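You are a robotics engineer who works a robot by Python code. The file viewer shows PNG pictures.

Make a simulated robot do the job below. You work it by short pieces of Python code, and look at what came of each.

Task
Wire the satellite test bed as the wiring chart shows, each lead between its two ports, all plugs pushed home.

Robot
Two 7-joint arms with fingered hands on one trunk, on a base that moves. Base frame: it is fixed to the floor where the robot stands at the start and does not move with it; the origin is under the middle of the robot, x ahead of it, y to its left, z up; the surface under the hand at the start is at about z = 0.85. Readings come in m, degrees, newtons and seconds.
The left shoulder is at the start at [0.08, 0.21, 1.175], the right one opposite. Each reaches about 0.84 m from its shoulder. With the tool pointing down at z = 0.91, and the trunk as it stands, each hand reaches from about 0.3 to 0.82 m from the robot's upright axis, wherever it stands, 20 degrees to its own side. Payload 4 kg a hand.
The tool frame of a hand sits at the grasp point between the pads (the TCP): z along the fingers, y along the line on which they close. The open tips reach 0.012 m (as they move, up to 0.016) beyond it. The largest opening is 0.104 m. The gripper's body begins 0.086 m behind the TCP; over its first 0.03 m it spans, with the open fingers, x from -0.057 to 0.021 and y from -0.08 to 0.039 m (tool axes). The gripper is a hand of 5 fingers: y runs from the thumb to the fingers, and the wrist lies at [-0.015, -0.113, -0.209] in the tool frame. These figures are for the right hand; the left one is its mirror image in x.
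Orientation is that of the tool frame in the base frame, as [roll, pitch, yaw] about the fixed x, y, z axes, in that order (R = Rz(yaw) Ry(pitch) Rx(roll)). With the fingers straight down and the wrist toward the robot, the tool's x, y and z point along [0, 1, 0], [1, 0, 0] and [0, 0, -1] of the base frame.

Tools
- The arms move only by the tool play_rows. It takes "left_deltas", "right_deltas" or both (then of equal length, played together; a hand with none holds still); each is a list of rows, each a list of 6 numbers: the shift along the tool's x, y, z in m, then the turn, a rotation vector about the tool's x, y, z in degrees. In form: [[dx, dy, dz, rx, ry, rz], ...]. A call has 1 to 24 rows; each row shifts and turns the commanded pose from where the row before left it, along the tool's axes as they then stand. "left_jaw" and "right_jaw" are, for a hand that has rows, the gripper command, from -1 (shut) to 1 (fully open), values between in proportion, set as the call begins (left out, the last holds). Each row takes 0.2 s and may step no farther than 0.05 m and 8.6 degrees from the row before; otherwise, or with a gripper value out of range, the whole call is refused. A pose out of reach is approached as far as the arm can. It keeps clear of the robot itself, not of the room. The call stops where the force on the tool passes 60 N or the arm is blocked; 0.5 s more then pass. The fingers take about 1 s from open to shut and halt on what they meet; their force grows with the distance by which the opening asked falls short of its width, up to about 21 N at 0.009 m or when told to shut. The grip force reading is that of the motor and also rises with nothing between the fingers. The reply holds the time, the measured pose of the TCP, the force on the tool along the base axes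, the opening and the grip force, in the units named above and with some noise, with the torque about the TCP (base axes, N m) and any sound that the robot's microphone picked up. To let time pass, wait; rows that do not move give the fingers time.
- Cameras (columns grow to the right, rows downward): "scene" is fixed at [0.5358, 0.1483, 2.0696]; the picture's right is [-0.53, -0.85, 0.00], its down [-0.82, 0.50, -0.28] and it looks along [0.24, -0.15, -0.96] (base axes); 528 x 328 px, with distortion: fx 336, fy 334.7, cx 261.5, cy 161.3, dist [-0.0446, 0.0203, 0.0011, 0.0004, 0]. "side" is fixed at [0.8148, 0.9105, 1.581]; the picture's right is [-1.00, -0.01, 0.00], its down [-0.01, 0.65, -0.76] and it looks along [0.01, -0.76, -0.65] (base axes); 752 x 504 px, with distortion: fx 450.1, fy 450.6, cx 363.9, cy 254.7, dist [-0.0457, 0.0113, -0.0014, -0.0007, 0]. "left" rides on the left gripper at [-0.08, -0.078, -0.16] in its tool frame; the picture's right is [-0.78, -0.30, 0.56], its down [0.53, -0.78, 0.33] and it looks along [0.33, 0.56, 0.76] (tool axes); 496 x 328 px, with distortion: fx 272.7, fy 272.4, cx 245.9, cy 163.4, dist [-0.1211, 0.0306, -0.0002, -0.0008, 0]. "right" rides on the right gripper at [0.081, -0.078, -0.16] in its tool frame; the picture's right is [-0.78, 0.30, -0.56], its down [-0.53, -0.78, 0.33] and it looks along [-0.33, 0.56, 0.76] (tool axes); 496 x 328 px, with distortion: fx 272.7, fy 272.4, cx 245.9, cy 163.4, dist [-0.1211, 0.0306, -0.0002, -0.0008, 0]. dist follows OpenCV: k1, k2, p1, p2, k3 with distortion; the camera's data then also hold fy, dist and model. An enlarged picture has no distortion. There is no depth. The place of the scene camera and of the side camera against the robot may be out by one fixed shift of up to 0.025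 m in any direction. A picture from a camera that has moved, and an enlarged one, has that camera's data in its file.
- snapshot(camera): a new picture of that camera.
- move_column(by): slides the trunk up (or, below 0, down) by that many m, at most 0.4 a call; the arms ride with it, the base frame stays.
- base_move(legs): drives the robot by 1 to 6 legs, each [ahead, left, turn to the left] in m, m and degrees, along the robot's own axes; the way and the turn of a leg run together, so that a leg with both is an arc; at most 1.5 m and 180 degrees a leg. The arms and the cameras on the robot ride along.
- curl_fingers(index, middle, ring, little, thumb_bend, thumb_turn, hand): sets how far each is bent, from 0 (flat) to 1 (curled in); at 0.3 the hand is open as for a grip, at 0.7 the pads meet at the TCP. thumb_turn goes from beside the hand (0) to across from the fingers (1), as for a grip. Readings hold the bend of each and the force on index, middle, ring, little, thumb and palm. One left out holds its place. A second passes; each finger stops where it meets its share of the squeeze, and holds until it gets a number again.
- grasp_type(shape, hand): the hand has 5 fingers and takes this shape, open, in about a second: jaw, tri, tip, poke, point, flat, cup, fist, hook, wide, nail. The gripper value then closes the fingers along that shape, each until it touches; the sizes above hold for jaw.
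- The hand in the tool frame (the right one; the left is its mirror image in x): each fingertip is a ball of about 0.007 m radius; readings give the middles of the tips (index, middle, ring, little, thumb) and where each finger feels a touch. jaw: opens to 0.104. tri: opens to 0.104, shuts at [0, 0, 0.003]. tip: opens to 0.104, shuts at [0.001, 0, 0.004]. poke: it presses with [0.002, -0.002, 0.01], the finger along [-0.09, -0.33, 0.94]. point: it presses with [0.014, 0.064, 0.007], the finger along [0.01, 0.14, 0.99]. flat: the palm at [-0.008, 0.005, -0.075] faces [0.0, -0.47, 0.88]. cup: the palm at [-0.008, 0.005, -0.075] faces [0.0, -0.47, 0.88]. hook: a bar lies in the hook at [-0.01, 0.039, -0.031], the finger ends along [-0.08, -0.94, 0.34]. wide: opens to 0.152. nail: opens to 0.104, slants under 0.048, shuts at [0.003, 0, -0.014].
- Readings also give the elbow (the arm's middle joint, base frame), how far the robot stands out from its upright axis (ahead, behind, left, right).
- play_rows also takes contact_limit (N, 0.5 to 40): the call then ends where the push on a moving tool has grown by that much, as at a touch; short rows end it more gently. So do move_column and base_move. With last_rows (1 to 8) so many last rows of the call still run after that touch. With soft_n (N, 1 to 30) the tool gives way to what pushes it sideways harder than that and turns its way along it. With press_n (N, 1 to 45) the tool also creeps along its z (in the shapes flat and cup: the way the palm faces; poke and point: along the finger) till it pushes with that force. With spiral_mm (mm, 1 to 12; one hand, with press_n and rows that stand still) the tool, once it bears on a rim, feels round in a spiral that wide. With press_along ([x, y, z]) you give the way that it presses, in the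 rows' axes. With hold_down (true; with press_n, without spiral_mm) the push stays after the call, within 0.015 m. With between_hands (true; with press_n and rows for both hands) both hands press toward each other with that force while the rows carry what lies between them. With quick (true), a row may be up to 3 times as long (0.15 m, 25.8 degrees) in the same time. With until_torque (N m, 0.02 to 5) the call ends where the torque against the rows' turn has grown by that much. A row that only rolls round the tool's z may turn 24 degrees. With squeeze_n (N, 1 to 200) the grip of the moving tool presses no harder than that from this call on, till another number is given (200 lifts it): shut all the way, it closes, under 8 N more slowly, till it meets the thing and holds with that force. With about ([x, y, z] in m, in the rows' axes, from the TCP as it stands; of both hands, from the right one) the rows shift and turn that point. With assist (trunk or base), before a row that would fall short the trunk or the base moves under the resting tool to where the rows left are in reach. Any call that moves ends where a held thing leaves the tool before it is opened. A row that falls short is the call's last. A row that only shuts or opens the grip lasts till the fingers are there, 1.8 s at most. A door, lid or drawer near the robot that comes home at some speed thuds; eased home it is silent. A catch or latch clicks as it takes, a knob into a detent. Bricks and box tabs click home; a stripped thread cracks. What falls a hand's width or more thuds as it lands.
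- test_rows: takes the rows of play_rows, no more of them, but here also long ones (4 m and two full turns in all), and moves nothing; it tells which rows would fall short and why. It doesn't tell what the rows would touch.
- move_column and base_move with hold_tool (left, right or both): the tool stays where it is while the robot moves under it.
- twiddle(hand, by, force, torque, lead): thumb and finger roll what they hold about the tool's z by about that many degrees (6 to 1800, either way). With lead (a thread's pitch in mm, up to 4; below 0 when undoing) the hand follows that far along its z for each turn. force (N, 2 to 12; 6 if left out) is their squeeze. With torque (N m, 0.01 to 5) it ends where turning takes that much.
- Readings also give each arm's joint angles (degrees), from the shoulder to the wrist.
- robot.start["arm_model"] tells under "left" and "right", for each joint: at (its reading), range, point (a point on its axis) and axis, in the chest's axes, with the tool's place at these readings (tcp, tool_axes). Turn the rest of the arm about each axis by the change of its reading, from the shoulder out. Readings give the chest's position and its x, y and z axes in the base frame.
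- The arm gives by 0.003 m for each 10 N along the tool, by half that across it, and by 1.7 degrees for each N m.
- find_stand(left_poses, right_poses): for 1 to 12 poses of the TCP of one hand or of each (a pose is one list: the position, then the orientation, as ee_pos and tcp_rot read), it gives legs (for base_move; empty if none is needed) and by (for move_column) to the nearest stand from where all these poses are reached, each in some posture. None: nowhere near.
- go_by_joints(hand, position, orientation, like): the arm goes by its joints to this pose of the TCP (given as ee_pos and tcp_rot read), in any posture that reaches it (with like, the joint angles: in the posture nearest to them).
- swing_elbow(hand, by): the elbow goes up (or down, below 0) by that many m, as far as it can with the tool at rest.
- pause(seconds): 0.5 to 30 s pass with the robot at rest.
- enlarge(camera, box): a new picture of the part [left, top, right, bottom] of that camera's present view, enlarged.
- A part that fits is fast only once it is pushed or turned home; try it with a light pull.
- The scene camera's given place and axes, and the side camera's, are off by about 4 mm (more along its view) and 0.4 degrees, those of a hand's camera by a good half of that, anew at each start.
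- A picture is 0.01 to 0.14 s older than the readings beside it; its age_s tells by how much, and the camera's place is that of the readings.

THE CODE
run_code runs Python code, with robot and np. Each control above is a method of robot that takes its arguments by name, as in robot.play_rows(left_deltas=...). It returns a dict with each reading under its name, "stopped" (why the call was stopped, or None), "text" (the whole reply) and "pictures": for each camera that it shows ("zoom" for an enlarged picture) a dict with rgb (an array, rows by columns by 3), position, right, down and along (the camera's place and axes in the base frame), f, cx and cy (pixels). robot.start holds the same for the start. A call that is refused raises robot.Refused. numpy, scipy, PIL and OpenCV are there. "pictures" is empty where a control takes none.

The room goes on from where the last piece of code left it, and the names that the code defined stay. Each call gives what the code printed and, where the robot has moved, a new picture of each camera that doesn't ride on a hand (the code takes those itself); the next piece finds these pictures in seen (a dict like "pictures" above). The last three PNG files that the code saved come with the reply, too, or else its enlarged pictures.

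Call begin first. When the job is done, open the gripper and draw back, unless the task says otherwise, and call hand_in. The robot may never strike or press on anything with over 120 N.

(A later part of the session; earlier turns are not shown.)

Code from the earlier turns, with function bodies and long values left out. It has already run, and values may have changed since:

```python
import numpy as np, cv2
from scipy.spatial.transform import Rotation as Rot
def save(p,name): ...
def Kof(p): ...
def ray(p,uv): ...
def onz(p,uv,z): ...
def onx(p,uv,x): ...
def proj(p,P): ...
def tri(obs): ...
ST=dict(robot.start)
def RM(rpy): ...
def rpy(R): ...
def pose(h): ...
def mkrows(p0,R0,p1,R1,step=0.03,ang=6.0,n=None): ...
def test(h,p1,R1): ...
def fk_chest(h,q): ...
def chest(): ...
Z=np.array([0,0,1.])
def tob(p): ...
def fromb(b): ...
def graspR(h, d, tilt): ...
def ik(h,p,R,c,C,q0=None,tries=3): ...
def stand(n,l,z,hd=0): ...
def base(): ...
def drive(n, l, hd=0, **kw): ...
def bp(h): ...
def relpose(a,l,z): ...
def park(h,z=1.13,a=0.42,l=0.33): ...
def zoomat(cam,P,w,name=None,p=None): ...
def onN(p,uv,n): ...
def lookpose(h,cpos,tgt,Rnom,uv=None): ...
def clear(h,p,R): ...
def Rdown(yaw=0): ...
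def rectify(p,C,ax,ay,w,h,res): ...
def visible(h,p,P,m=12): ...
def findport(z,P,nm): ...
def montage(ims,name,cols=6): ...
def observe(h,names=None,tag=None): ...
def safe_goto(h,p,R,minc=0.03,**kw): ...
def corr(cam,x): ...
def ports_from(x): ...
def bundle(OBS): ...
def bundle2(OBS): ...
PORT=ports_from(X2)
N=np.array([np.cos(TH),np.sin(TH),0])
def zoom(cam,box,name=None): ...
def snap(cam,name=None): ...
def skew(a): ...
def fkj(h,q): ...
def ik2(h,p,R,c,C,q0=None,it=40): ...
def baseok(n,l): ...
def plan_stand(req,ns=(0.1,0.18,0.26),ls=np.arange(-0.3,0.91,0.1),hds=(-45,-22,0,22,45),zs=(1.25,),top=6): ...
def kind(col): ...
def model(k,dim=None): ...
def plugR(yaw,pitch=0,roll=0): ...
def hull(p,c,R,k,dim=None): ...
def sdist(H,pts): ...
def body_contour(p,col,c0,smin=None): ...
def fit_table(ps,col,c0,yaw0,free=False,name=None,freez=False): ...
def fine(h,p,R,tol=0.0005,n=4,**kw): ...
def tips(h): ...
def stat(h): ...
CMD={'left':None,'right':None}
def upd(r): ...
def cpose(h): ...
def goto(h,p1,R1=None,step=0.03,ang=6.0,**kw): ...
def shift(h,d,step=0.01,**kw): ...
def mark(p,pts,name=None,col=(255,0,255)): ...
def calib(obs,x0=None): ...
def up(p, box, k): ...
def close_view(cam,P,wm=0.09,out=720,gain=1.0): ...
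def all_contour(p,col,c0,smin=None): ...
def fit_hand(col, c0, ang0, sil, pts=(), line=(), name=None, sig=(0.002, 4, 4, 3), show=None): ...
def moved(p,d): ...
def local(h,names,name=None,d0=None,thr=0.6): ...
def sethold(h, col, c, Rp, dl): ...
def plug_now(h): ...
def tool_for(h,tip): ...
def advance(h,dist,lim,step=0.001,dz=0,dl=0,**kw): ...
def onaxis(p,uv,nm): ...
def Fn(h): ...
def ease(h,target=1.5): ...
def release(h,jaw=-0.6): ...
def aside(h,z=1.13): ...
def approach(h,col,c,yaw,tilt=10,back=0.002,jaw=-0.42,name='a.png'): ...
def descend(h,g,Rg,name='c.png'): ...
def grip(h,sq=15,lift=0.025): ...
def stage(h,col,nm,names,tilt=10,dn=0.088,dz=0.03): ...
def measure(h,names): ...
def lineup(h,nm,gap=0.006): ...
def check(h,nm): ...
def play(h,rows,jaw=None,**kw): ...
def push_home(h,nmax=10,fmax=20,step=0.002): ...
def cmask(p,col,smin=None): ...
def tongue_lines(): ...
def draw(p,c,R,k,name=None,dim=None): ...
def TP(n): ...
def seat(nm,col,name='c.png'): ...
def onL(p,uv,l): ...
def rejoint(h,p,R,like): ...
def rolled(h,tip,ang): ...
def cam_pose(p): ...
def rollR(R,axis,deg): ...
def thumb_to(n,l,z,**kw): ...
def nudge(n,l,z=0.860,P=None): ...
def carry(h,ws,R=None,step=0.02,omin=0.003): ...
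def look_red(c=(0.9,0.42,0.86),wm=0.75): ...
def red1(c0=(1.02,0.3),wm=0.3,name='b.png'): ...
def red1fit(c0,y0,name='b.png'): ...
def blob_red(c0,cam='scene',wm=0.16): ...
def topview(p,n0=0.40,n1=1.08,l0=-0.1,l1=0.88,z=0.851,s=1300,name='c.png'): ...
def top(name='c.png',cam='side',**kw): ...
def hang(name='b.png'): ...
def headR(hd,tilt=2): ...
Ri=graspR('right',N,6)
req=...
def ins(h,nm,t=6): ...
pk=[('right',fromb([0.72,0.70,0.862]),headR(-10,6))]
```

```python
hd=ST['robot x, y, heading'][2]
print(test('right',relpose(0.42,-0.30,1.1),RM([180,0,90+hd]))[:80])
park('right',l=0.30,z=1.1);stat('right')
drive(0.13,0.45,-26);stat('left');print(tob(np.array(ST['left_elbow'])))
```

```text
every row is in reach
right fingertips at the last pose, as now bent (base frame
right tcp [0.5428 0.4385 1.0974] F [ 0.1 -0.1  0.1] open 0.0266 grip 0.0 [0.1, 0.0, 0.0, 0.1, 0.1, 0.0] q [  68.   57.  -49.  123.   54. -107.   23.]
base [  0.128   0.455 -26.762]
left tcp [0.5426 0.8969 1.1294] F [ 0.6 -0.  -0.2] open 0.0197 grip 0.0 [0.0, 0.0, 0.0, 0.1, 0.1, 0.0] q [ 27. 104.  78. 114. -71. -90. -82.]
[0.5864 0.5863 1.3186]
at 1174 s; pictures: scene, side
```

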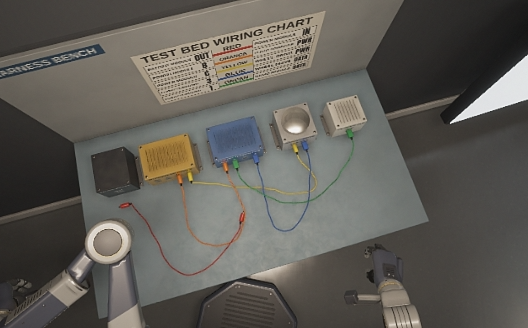

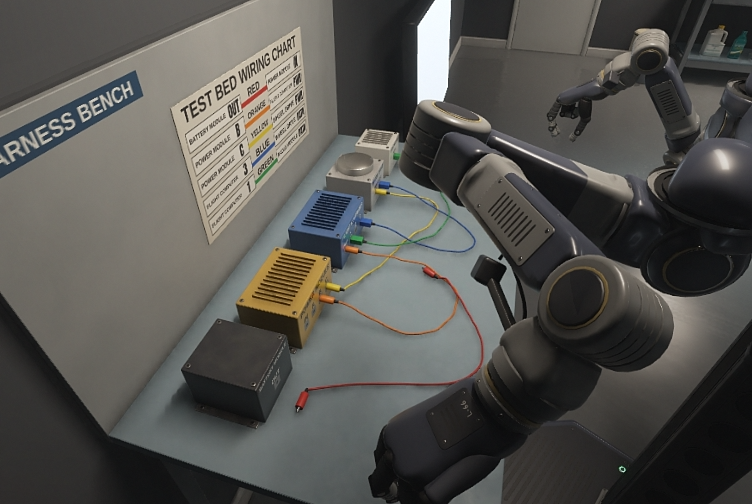

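```python
h='left';CMD['left']=None;CMD['right']=None
Rg=graspR(h,plugR(12)[:,0],4)
print(np.round(np.degrees(Rot.from_matrix(pose(h)[1].T@Rg).magnitude())))
ok=safe_goto(h,fromb([0.68,0.70,1.05]),Rg,step=0.03)
if ok: ok=safe_goto(h,fromb([0.725,0.66,0.92]),Rg,step=0.02)
play(h,[[0]*6],jaw=-0.62);stat(h);print(tob(np.array(ST['left_elbow'])))
z=zoomat(h,fromb([0.75,0.675,0.855]),170,'a.png')
vs=close_view('side',fromb([0.75,0.67,0.87]),wm=0.2,gain=1.4);save(vs,'b.png')
```

```text
69.0
left tcp [0.726  0.6602 0.9185] F [ 0.2 -0.7 -0.2] open 0.0197 grip 0.1 [0.0, 0.0, 0.0, 0.0, 0.0, 0.0] q [-22.  64.  84.  77. -99. -78.  80.]
[0.4592 0.3908 1.1197]
at 1179 s; pictures: scene, side, a.png, b.png
```

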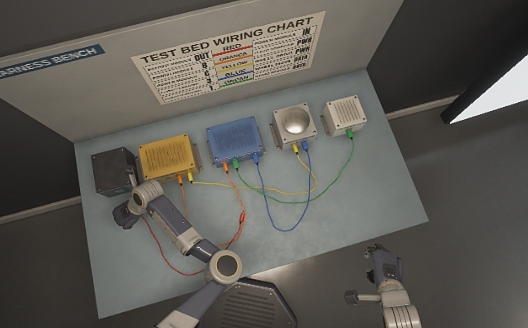

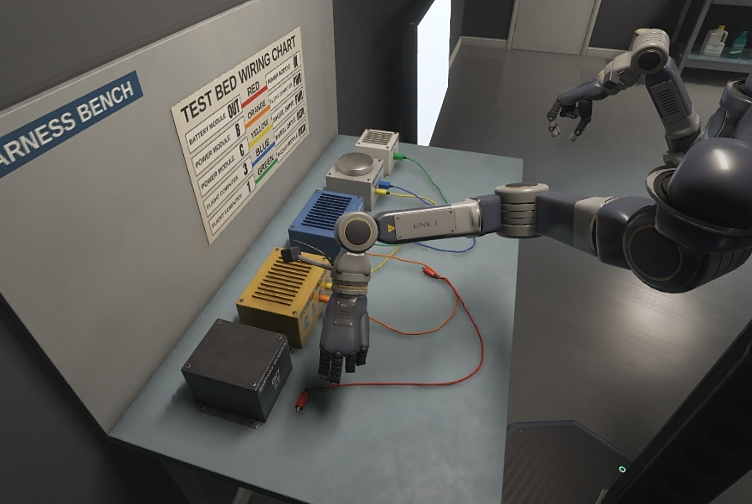

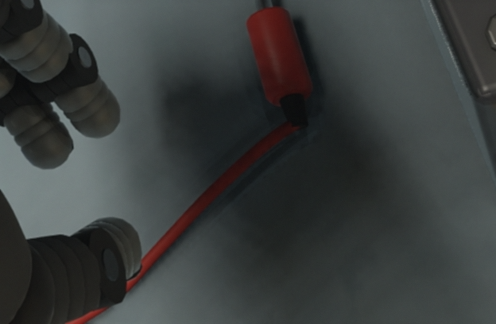

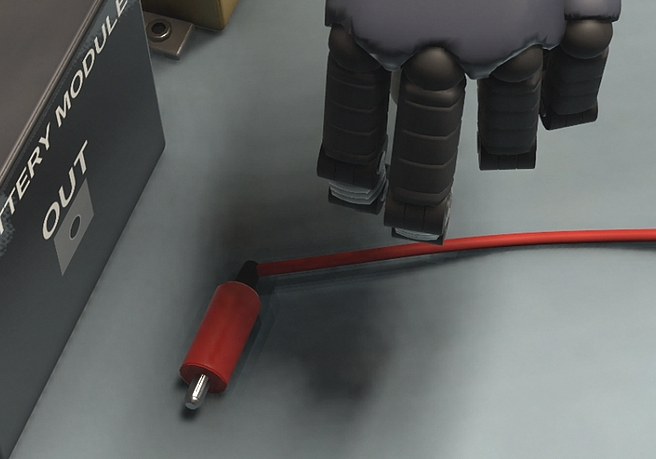

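```python
cur=np.array([(255,269),(290,265),(320,262),(360,256),(400,250),(470,242),(540,237),(600,235),(650,235)],float)
for uv in [(298,125),(272,141),(250,159),(215,191),(180,229),(150,262)]:
    best=min(((abs(np.interp(proj(vs,onz(z,uv,zz))[0][0],cur[:,0],cur[:,1])-proj(vs,onz(z,uv,zz))[0][1]),zz) for zz in np.arange(0.845,0.88,0.0005)))
    print(uv,tob(onz(z,uv,best[1])),round(best[0],1))
```

```text
(298, 125) [0.7707 0.6799 0.8545] 0.5
(272, 141) [0.7618 0.6768 0.856 ] 0.1
(250, 159) [0.7536 0.6732 0.856 ] 0.3
(215, 191) [0.7398 0.6664 0.8555] 0.7
(180, 229) [0.7251 0.6578 0.854 ] 0.2
(150, 262) [0.7118 0.6504 0.852 ] 0.3
at 1179 s; pictures: none, as the robot has not moved
```

```python
Rg=graspR(h,plugR(20)[:,0],3);g=fromb([0.742,0.6675,0.856])
print(test(h,g,Rg)[:40])
goto(h,[g[0],g[1],0.885],Rg,step=0.008,ang=3,contact_limit=3)
z=descend(h,g,Rg,'a.png')
r=play(h,[[0]*6],jaw=-1,squeeze_n=6);play(h,[[0]*6]*2);stat(h);print(ST['left_fingertips'])
shift(h,[0,0,0.015],step=0.004);play(h,[[0]*6]);stat(h)
z=zoomat(h,pose(h)[0]-0.006*Z,170,'b.png')
vs=close_view('side',fromb([0.75,0.67,0.87]),wm=0.16,gain=1.4);save(vs,'c.png')
```

```text
every row is in reach
left fingertips at
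STOPPED: stopped in row 9 (left hand): the force on the tool changed by as much as was asked; the commanded pose now lies on the row's line, as far along as the tool got
left tcp [0.7413 0.6689 0.8626] F [-0.3 -0.2  1. ] open 0.0198 grip 0.1 [0.0, 1.2, 0.0, 0.0, 0.0, 0.0] q [ -13.   62.   84.   62. -100.  -79.   94.]
[[0.7447 0.6885 0.8587]
 [0.7272 0.6824 0.8572]
 [0.7481 0.652  0.8595]] [None, [0.0128, 0.0147, 0.0122], None, None, None]
left tcp [0.7421 0.6681 0.8632] F [0.  0.2 1.8] open 0.0 grip 6.3 [0.0, 0.6, 0.0, 0.0, 1.4, 0.0] q [-13.  62.  84.  62. -99. -79.  95.]
[[-0.0086, 0.005, 0.006], [0.0094, 0.004, 0.0043], [0.0244, -0.0057, -0.0648], [0.0372, -0.0055, -0.07], [0.0002, -0.0076, 0.0039]]
left tcp [0.7425 0.6675 0.8766] F [ 0.2 -0.9  0.2] open 0.0 grip 5.8 [0.1, 0.0, 0.1, 0.0, 0.0, 0.1] q [ -13.   63.   84.   63. -100.  -80.   93.]
at 1189 s; pictures: scene, side, a.png, b.png, c.png
```

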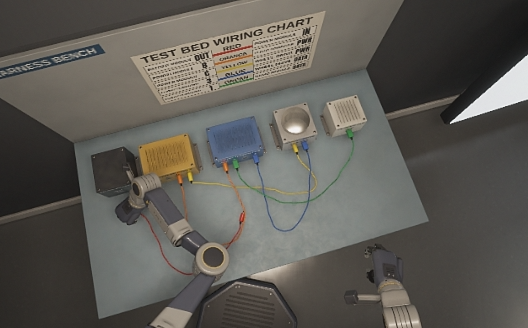

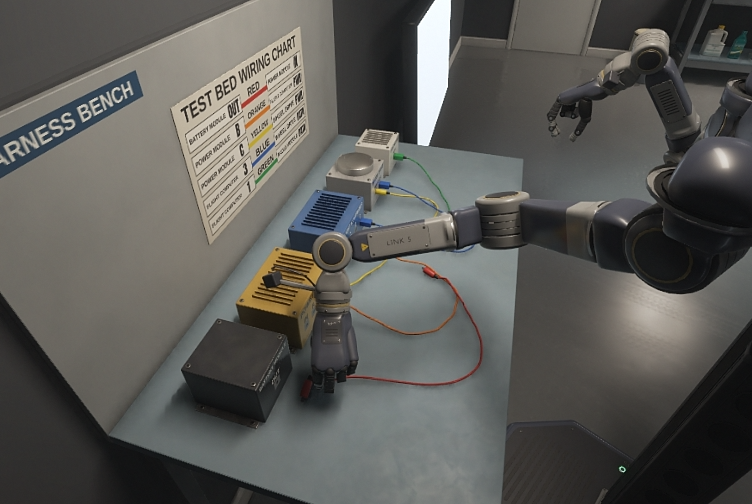

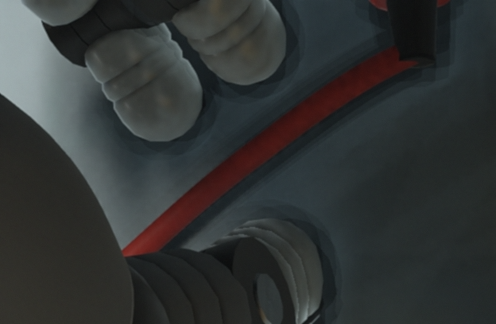

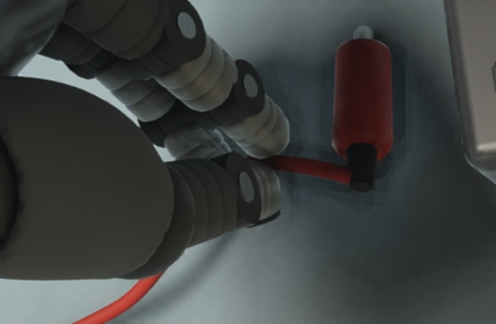

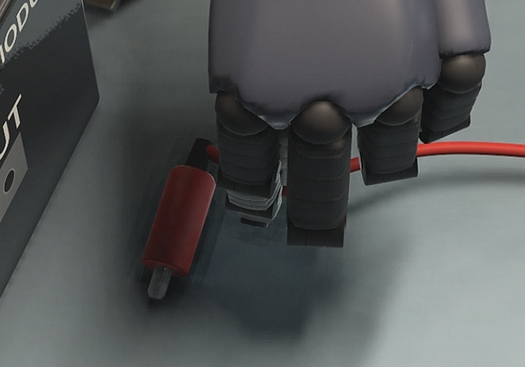

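```python
for w,y in [((0.72,0.673,0.882),20),((0.70,0.692,0.882),18),((0.682,0.714,0.882),14),((0.665,0.722,0.88),12)]:
    goto(h,fromb(w),graspR(h,plugR(y)[:,0],3),step=0.005)
play(h,[[0]*6]);stat(h)
z=zoomat(h,pose(h)[0]+0.02*N-0.012*Z,200,'b.png');top('c.png','side')
```

```text
left tcp [0.6639 0.7229 0.8804] F [-0.1 -0.3  0.2] open 0.0 grip 6.7 [0.0, 0.1, 0.1, 0.1, 0.0, 0.0] q [-23.  57.  92.  89. -90. -70.  70.]
at 1195 s; pictures: scene, side, b.png, c.png
```

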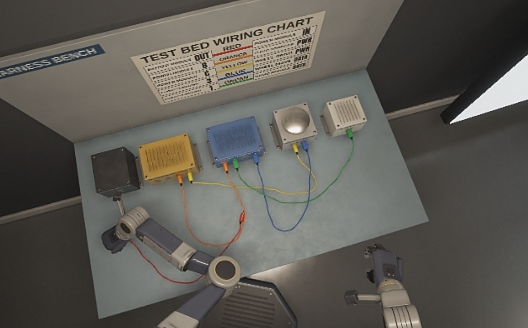

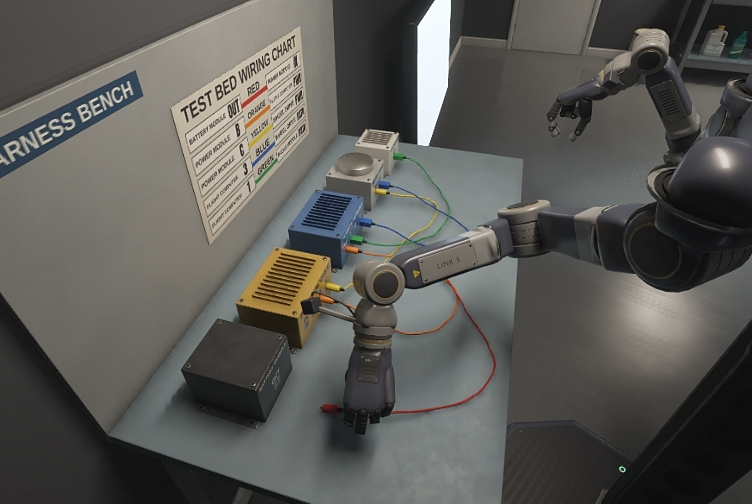

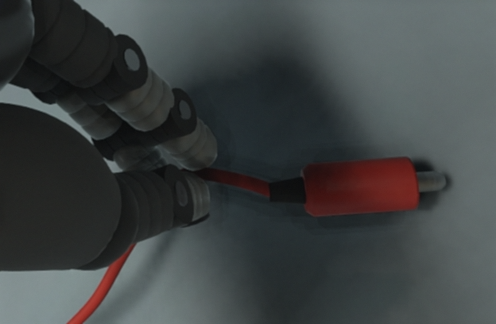

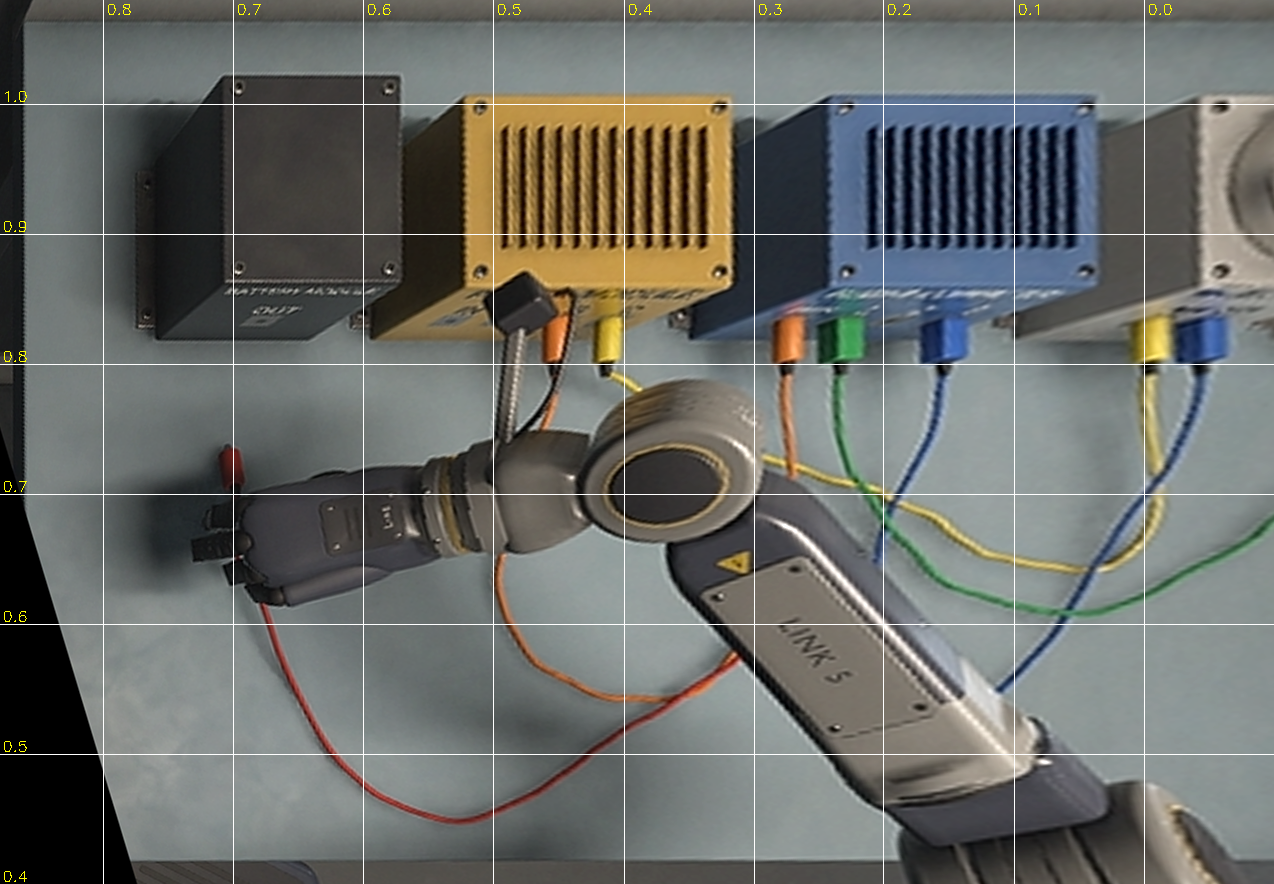

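```python
p=cpose(h)[0]
goto(h,[p[0],p[1],0.864],None,step=0.003,contact_limit=2.5)
play(h,[[0]*6]*2,jaw=-0.5);play(h,[[0]*6]*4);stat(h)
z=zoomat(h,pose(h)[0]+0.025*N-0.006*Z,220,'a.png')
shift(h,[0,0,0.03],step=0.005);shift(h,[0,0,0.03],step=0.01);play(h,[[0]*6]*4)
c2,y2,v=blob_red(fromb([0.72,0.73,0.856]),cam='side',wm=0.25);save(v,'b.png');top('c.png','side')
```

```text
left tcp [0.6665 0.7226 0.8646] F [-0.   0.1  0.2] open 0.0257 grip 0.0 [0.0, 0.0, 0.1, 0.1, 0.0, 0.0] q [-23.  55.  92.  87. -89. -69.  72.]
blob [0.7304 0.7138 0.8562] axis 177.0
at 1203 s; pictures: scene, side, a.png, b.png, c.png
```

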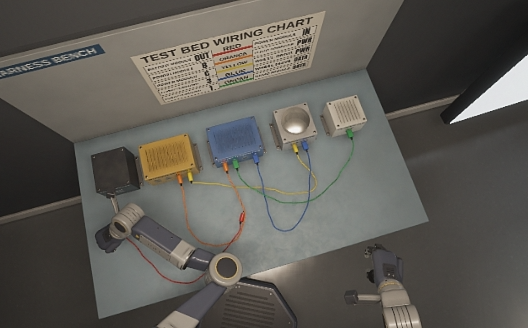

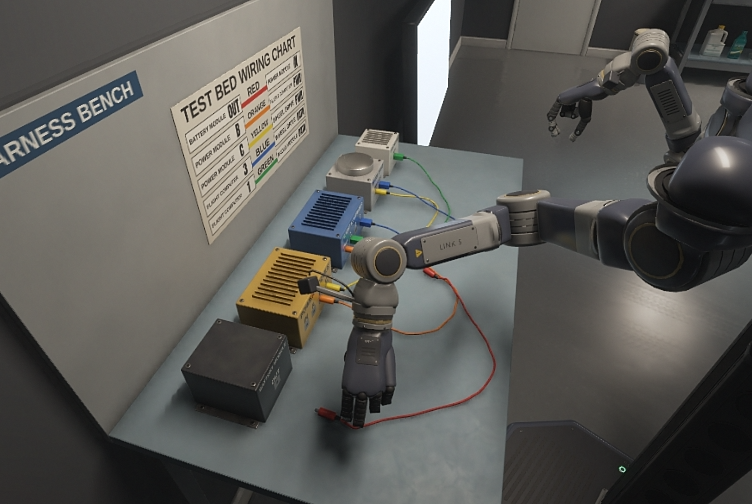

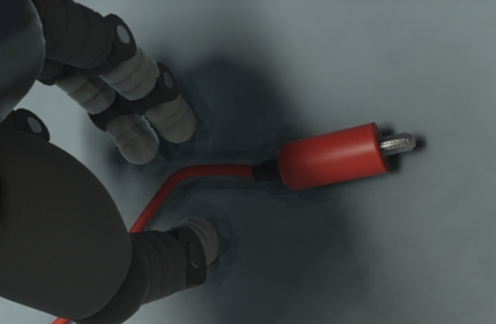

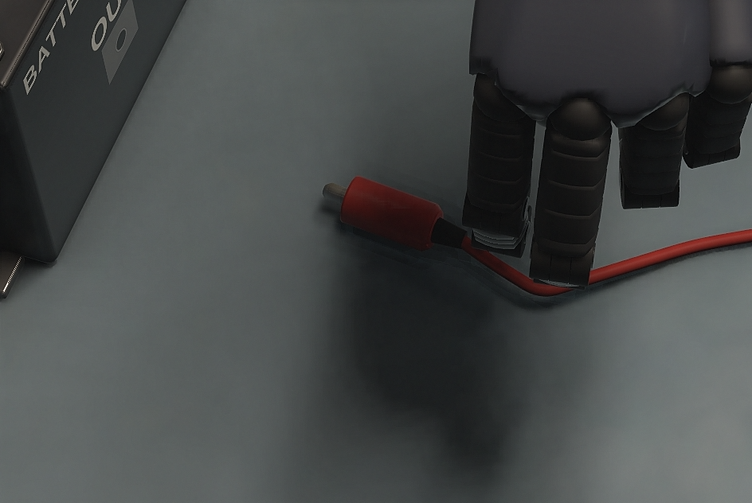

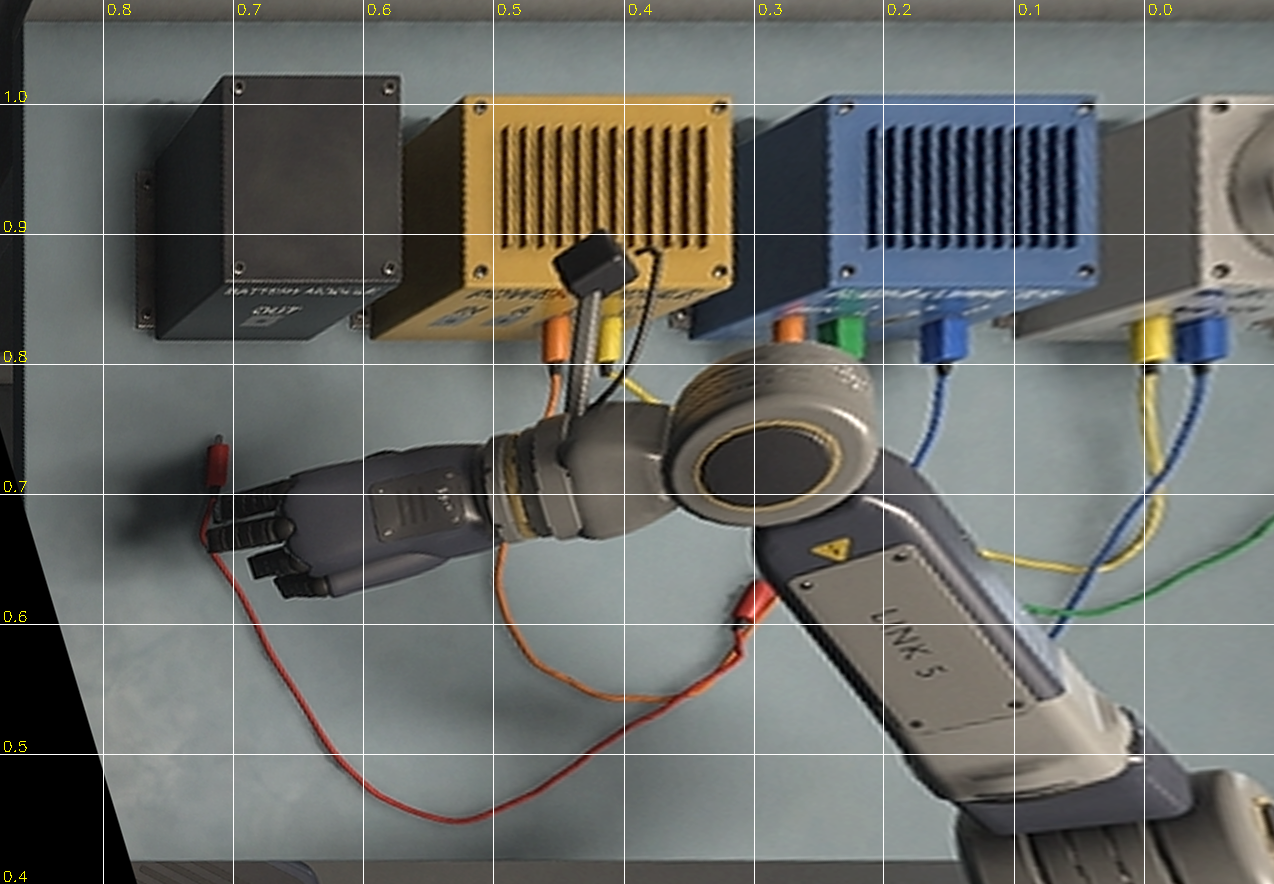

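```python
c=fromb([0.722,0.714,0.8562]);yaw=-3
d=plugR(yaw)[:,0];Rg=graspR(h,d,6)
safe_goto(h,c+0.07*Z-0.03*d,Rg,step=0.015,ang=4)
c,yaw,g,Rg=approach(h,'red',c,yaw,back=0.002,tilt=6)
print(tob(c),yaw)
z=descend(h,g,Rg)
```

```text
red fit [716.4 714.6  -4.1] rms 0.38
red fit [717.8 716.8  -6. ] rms 0.77
[0.7171 0.7157 0.8562] -5.02020356246389
STOPPED: stopped in row 9 (left hand): the force on the tool changed by as much as was asked; the commanded pose now lies on the row's line, as far along as the tool got
left tcp [0.7141 0.7169 0.8626] F [ 0.4 -0.7  1.3] open 0.0291 grip 0.0 [0.1, 1.7, 0.0, 0.1, 0.0, 0.0] q [-22.  54.  91.  86. -81. -59.  57.]
[[0.7253 0.7374 0.8597]
 [0.7072 0.7383 0.8589]
 [0.7126 0.694  0.8595]] [None, [0.0133, 0.019, 0.0126], None, None, None]
at 1210 s; pictures: scene, side, a.png, b.png, c.png
```

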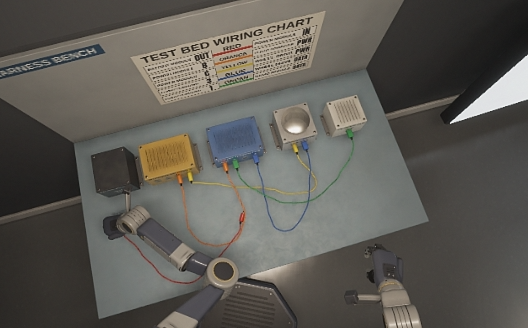

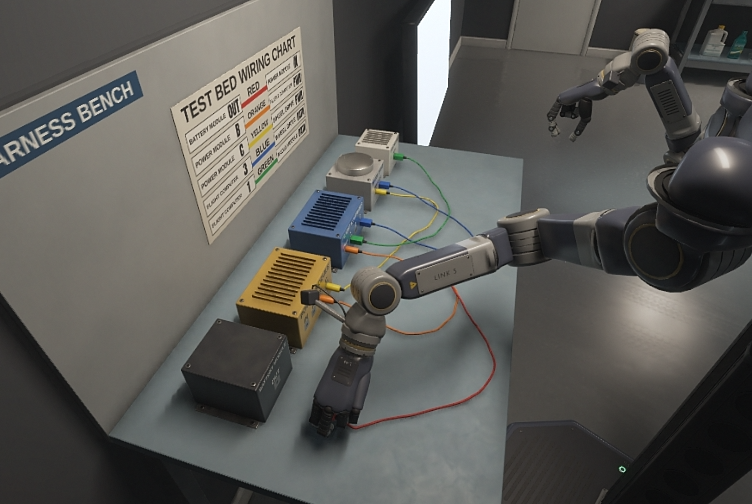

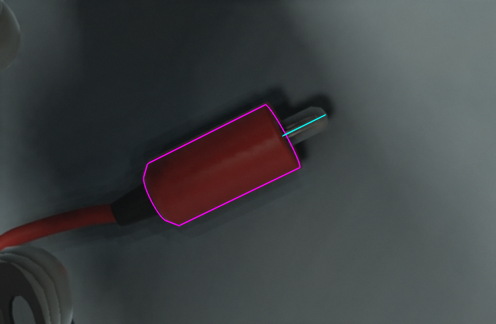

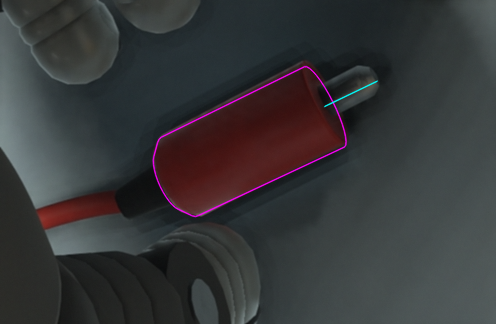

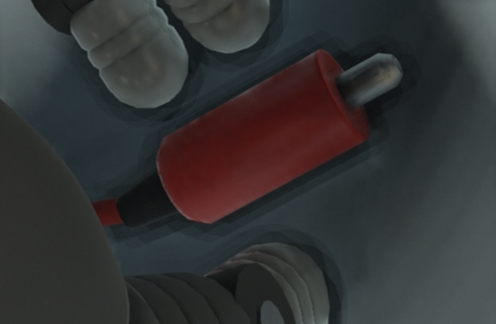

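```python
shift(h,[0.001,0,-0.001],step=0.0007);play(h,[[0]*6]*2);stat(h)
zz=grip(h);print(ST['left_fingertips'])
```

```text
left tcp [0.7149 0.716  0.8637] F [-0.3  0.6  4.3] open 0.0316 grip 0.1 [0.1, 4.7, 0.0, 0.0, 0.0, 0.1] q [-22.  54.  91.  86. -81. -59.  57.]
left tcp [0.7135 0.7164 0.8621] F [0.1 0.7 2.9] open 0.0126 grip 14.5 [6.2, 8.2, 0.1, 0.0, 12.7, 0.0] q [-22.  54.  91.  86. -81. -59.  57.]
[[-0.0088, 0.0076, 0.0046], [0.009, 0.0071, 0.005], None, None, [-0.0002, -0.0086, 0.0038]]
left tcp [0.7148 0.7168 0.8853] F [-0.2  0.1 -0.1] open 0.0124 grip 15.0 [6.1, 6.1, 0.0, 0.0, 12.2, 0.0] q [-22.  56.  89.  88. -81. -61.  55.]
[[-0.008, 0.0068, 0.0043], [0.0072, 0.0062, 0.0036], None, None, [-0.0002, -0.0084, 0.0044]]
[[-0.0081, 0.0117, 0.0031], [0.0084, 0.0102, 0.0033], [0.0253, -0.0043, -0.0652], [0.037, -0.0047, -0.0712], [-0.0005, -0.0125, 0.0021]]
at 1217 s; pictures: scene, side, a.png, b.png, c.png
```

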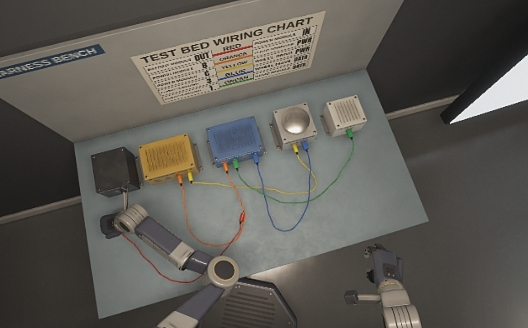

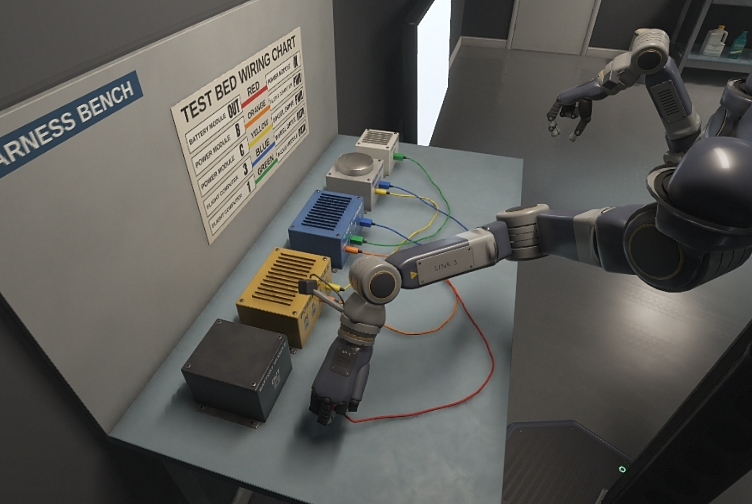

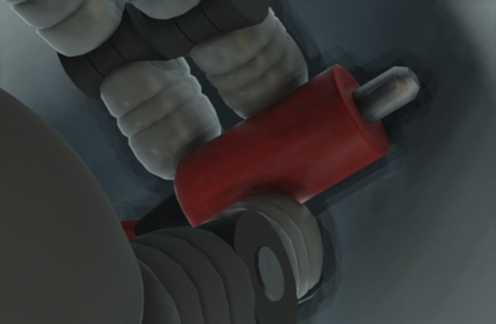

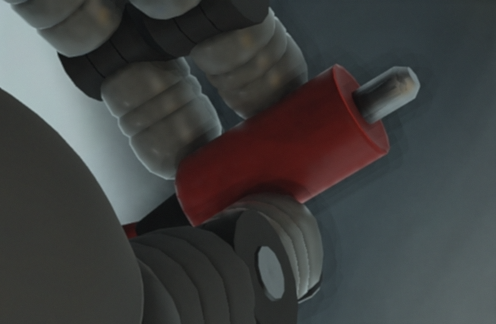

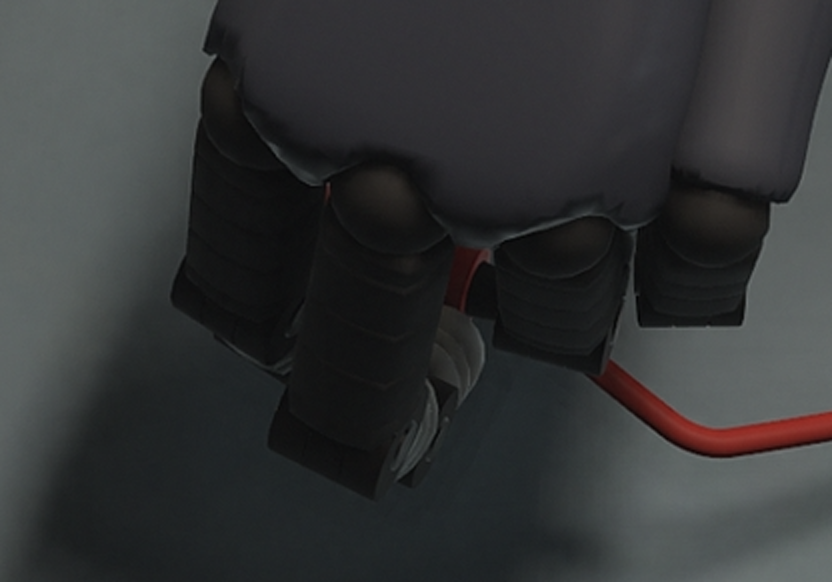

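```python
for y in (25,35,45):
    print(y,test(h,fromb([0.72,0.69,0.92]),graspR(h,plugR(y)[:,0],6))[:90])
```

```text
25 every row is in reach
left fingertips at the last pose, as now bent (base frame): [[0.888,
35 every row is in reach
left fingertips at the last pose, as now bent (base frame): [[0.886,
45 every row is in reach
left fingertips at the last pose, as now bent (base frame): [[0.884,
at 1217 s; pictures: scene, side
```

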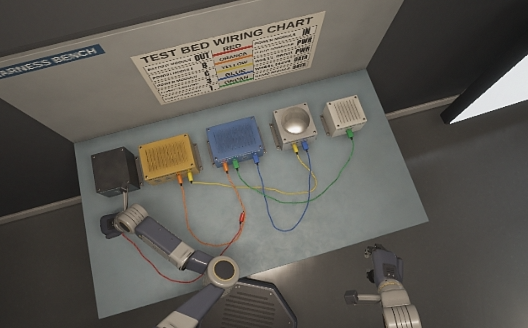

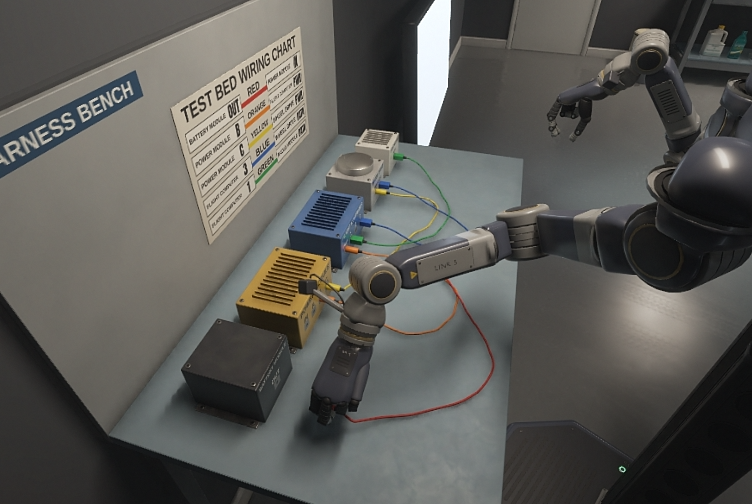

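```python
play(h,[[0]*6]*2,jaw=-1,squeeze_n=20)
d=plugR(10)[:,0];Rm=rollR(graspR(h,d,6),d,20)
ok=safe_goto(h,fromb([0.725,0.69,0.925]),Rm,minc=0.015,step=0.015,ang=5)
if ok:
    out=measure(h,['OUT','IN','A']);dl,vo,vs=out
```

```text
left tcp [0.7248 0.6888 0.9229] F [1.2 0.3 0.2] open 0.0095 grip 20.0 [8.2, 8.6, 0.0, 0.1, 17.3, 0.0] q [ -24.   54.   76.   72. -108.  -79.   91.]
no port seen
at 1220 s; pictures: scene, side, c.png, b.png, a.png
```

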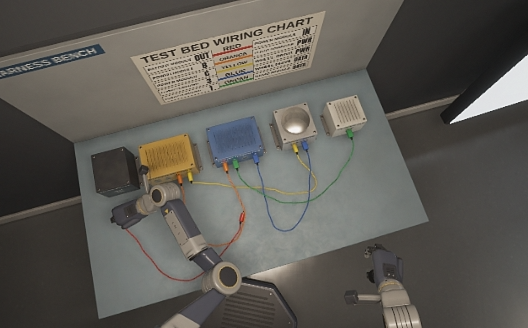

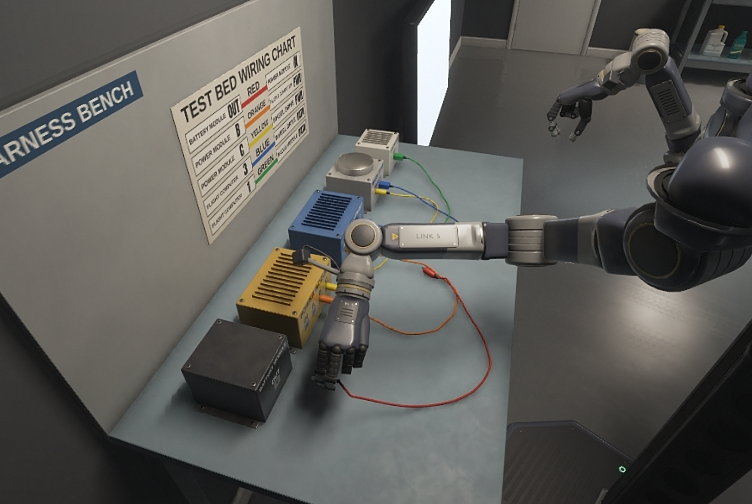

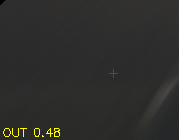

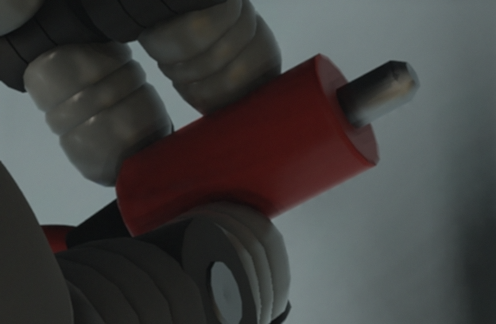

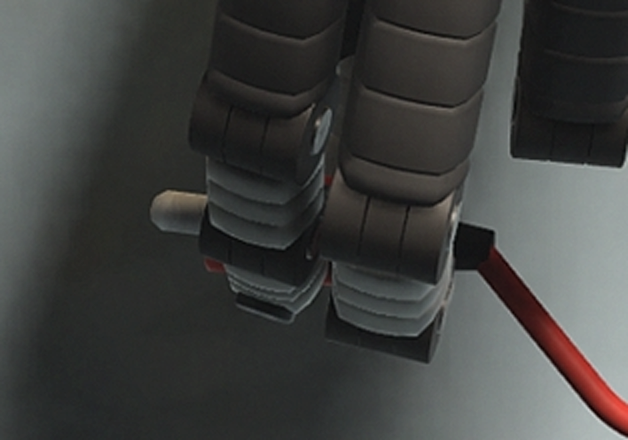

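```python
d=plugR(4)[:,0];Rm=rollR(graspR(h,d,6),d,20)
ok=safe_goto(h,fromb([0.675,0.69,0.93]),Rm,minc=0.015,step=0.015,ang=5)
if ok:
    out=measure(h,['OUT','IN','A']);dl,vo,vs=out
    s=snap(h);save(s,'d.png')
```

```text
left tcp [0.6754 0.6898 0.9312] F [0.1 0.1 0. ] open 0.0095 grip 20.2 [8.3, 8.6, 0.0, 0.1, 17.1, 0.0] q [ -38.   48.   83.   88. -103.  -75.   81.]
left offset [1.4 2.2 0.3] ['OUT'] [-0. -0.]
at 1222 s; pictures: scene, side, b.png, a.png, d.png
```

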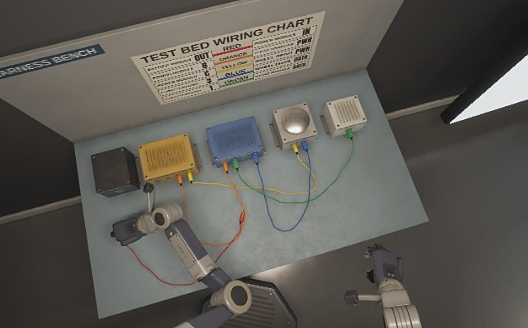

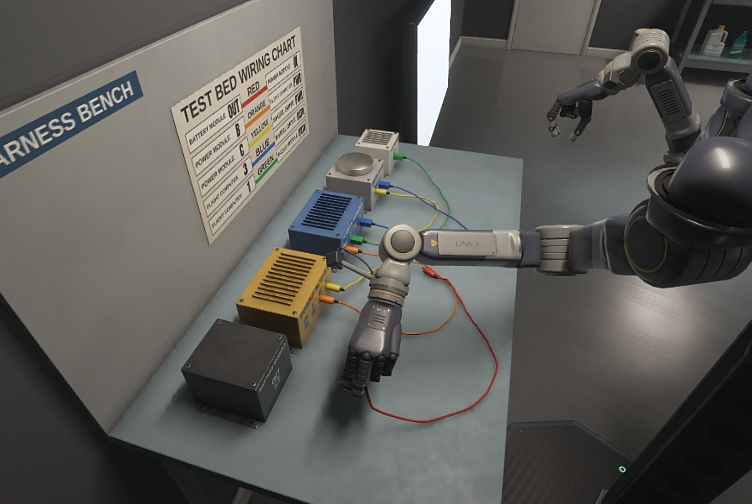

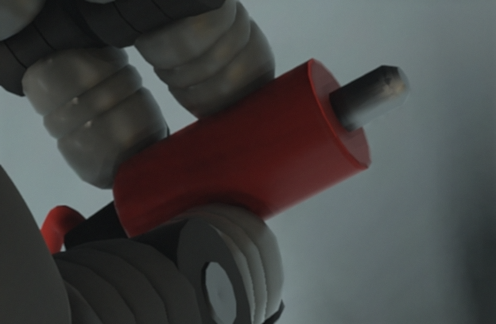

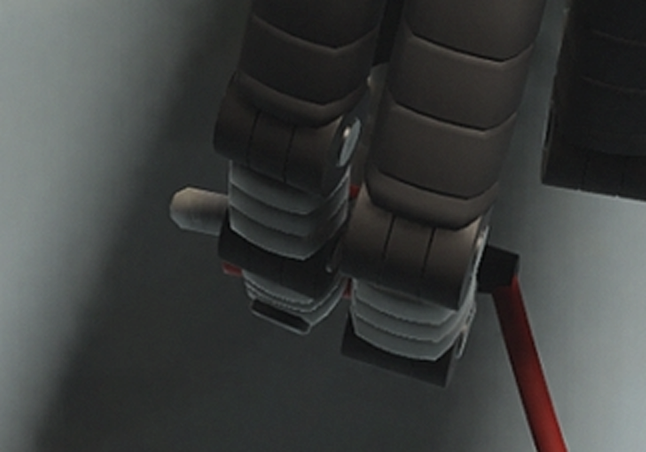

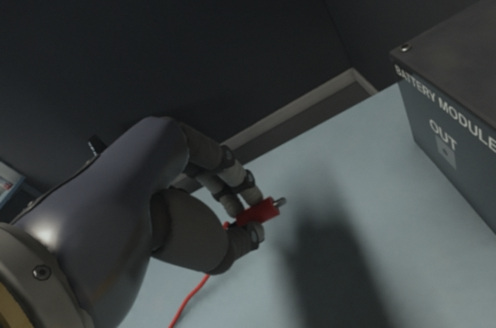

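```python
vom=moved(vo,dl);p,R=pose(h);c0=p+R@np.array([-0.002,-0.001,0.005])+dl
c,Rp=fit_hand('red',c0,(4,0,0),[vom],pts=[(vs,(0.0222,0,0),(190,208))],line=[(vs,(515,271))],name='a.png',sig=(0.002,5,5,3),show=[vs])
print('in tool',R.T@(c-dl-p),R.T@Rp[:,0])
sethold(h,'red',c,Rp,dl);CMD[h]=pose(h)
cp,cR=cam_pose(vom);INCAM=(cR.T@(c-cp),cR.T@Rp)
```

```text
dx [ 0.5 -0.7 -2.   1.2  1.5 -0. ] ypr [ 5.2  1.5 -0. ] tip [0.7045 0.6945 0.9253]
in tool [-0.0023 -0.0024  0.0067] [-0.9963  0.0245  0.0825]
at 1222 s; pictures: a.png
```

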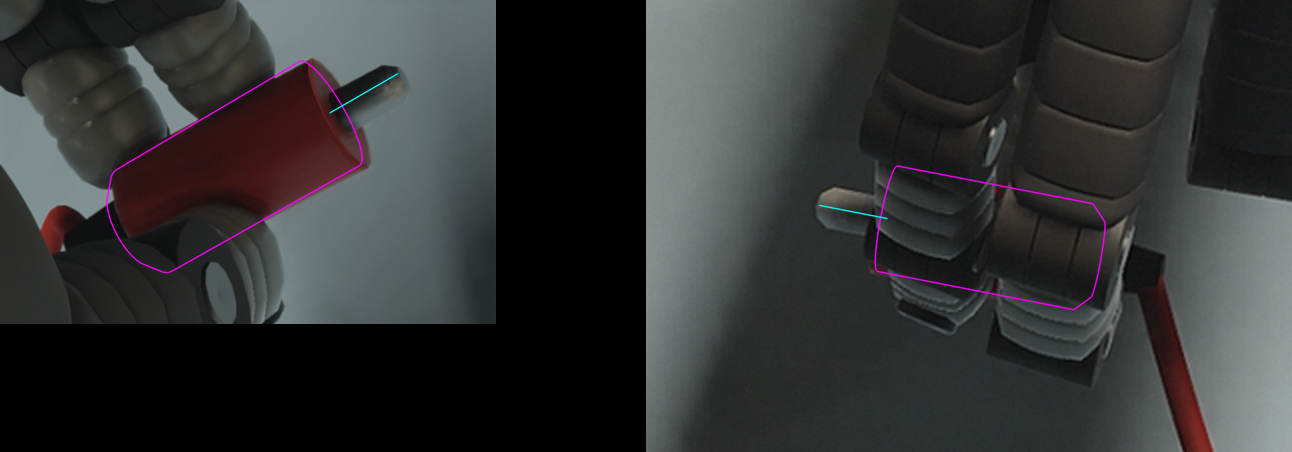

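```python
c,Rp=fit_hand('red',c,(5,1,0),[vom],pts=[(vs,(0.0222,0,0),(190,208))]+[(vom,(0.0222,0,0),(389,87))]*4,line=[(vs,(515,271))],name='a.png',sig=(0.002,5,5,3),show=[vs])
print('in tool',R.T@(c-dl-p),R.T@Rp[:,0])
sethold(h,'red',c,Rp,dl);CMD[h]=pose(h)
cp,cR=cam_pose(vom);INCAM=(cR.T@(c-cp),cR.T@Rp)
```

```text
dx [ 0.7 -0.  -0.3 -0.7 -0.9  0.5] ypr [4.3 0.1 0.5] tip [0.7052 0.6941 0.9244]
in tool [-0.003  -0.0026  0.007 ] [-0.9949  0.001   0.1008]
at 1222 s; pictures: a.png
```

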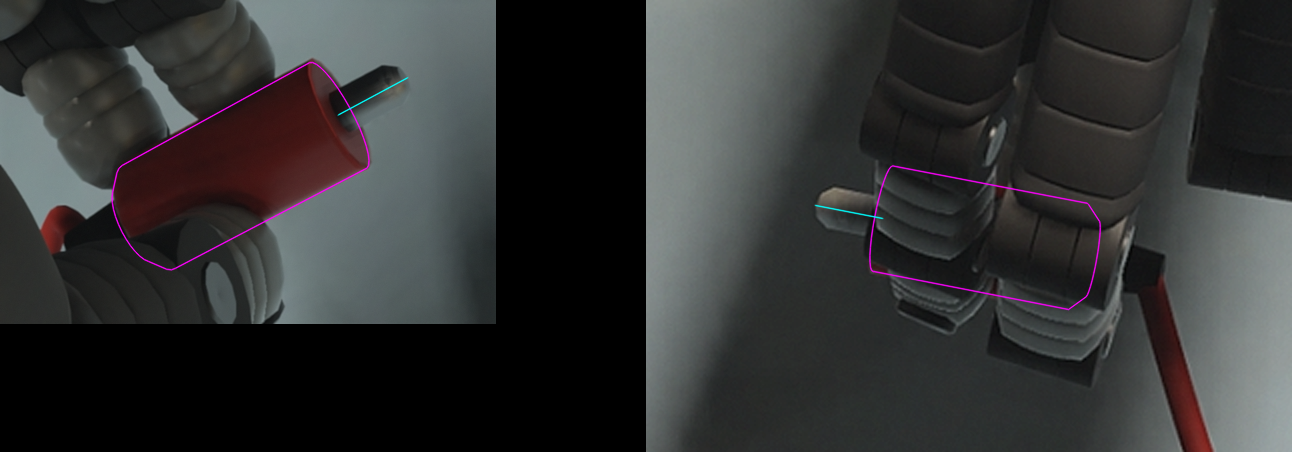

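```python
out=stage(h,'red','OUT',['OUT','IN'],tilt=6,dn=0.11,dz=0.02)
dl,vo,vs=out;vom=moved(vo,dl);cp,cR=cam_pose(vom)
c=cp+cR@INCAM[0];Rp=cR@INCAM[1]
print(tob(c),tob(Rp[:,0]));montage([draw(vom,c,Rp,'round'),draw(vs,c,Rp,'round')],'a.png',2)
p,R=pose(h);print('in tool',R.T@(c-dl-p),R.T@Rp[:,0],tob(cpose(h)[0]-p))
```

```text
every row is in reach
left fingertips at the last pose, as now bent (base frame): [[0.885, 0.487, 0.906], [0.868, 0.492, 0.905], [0.842, 0.484, 0.971]
every row is in reach
left fingertips at the last pose, as now bent (base frame): [[0.979, 0.46, 0.894], [0.962, 0.465, 0.893], [0.936, 0.457, 0.959],
left tcp [0.7072 0.7023 0.9095] F [-0.8  0.5 -0.3] open 0.0092 grip 20.5 [8.1, 9.5, 0.0, 0.1, 17.6, 0.0] q [-24.  58.  87.  90. -85. -67.  60.]
left offset [1.3 1.3 0.1] ['OUT'] [ 0. -0.]
[0.7118 0.7004 0.9056] [ 1.     -0.0012  0.0047]
in tool [-0.0029 -0.0033  0.0044] [-0.9948 -0.0012  0.1016] [-0.     -0.0003 -0.    ]
at 1224 s; pictures: scene, side, c.png, b.png, a.png
```

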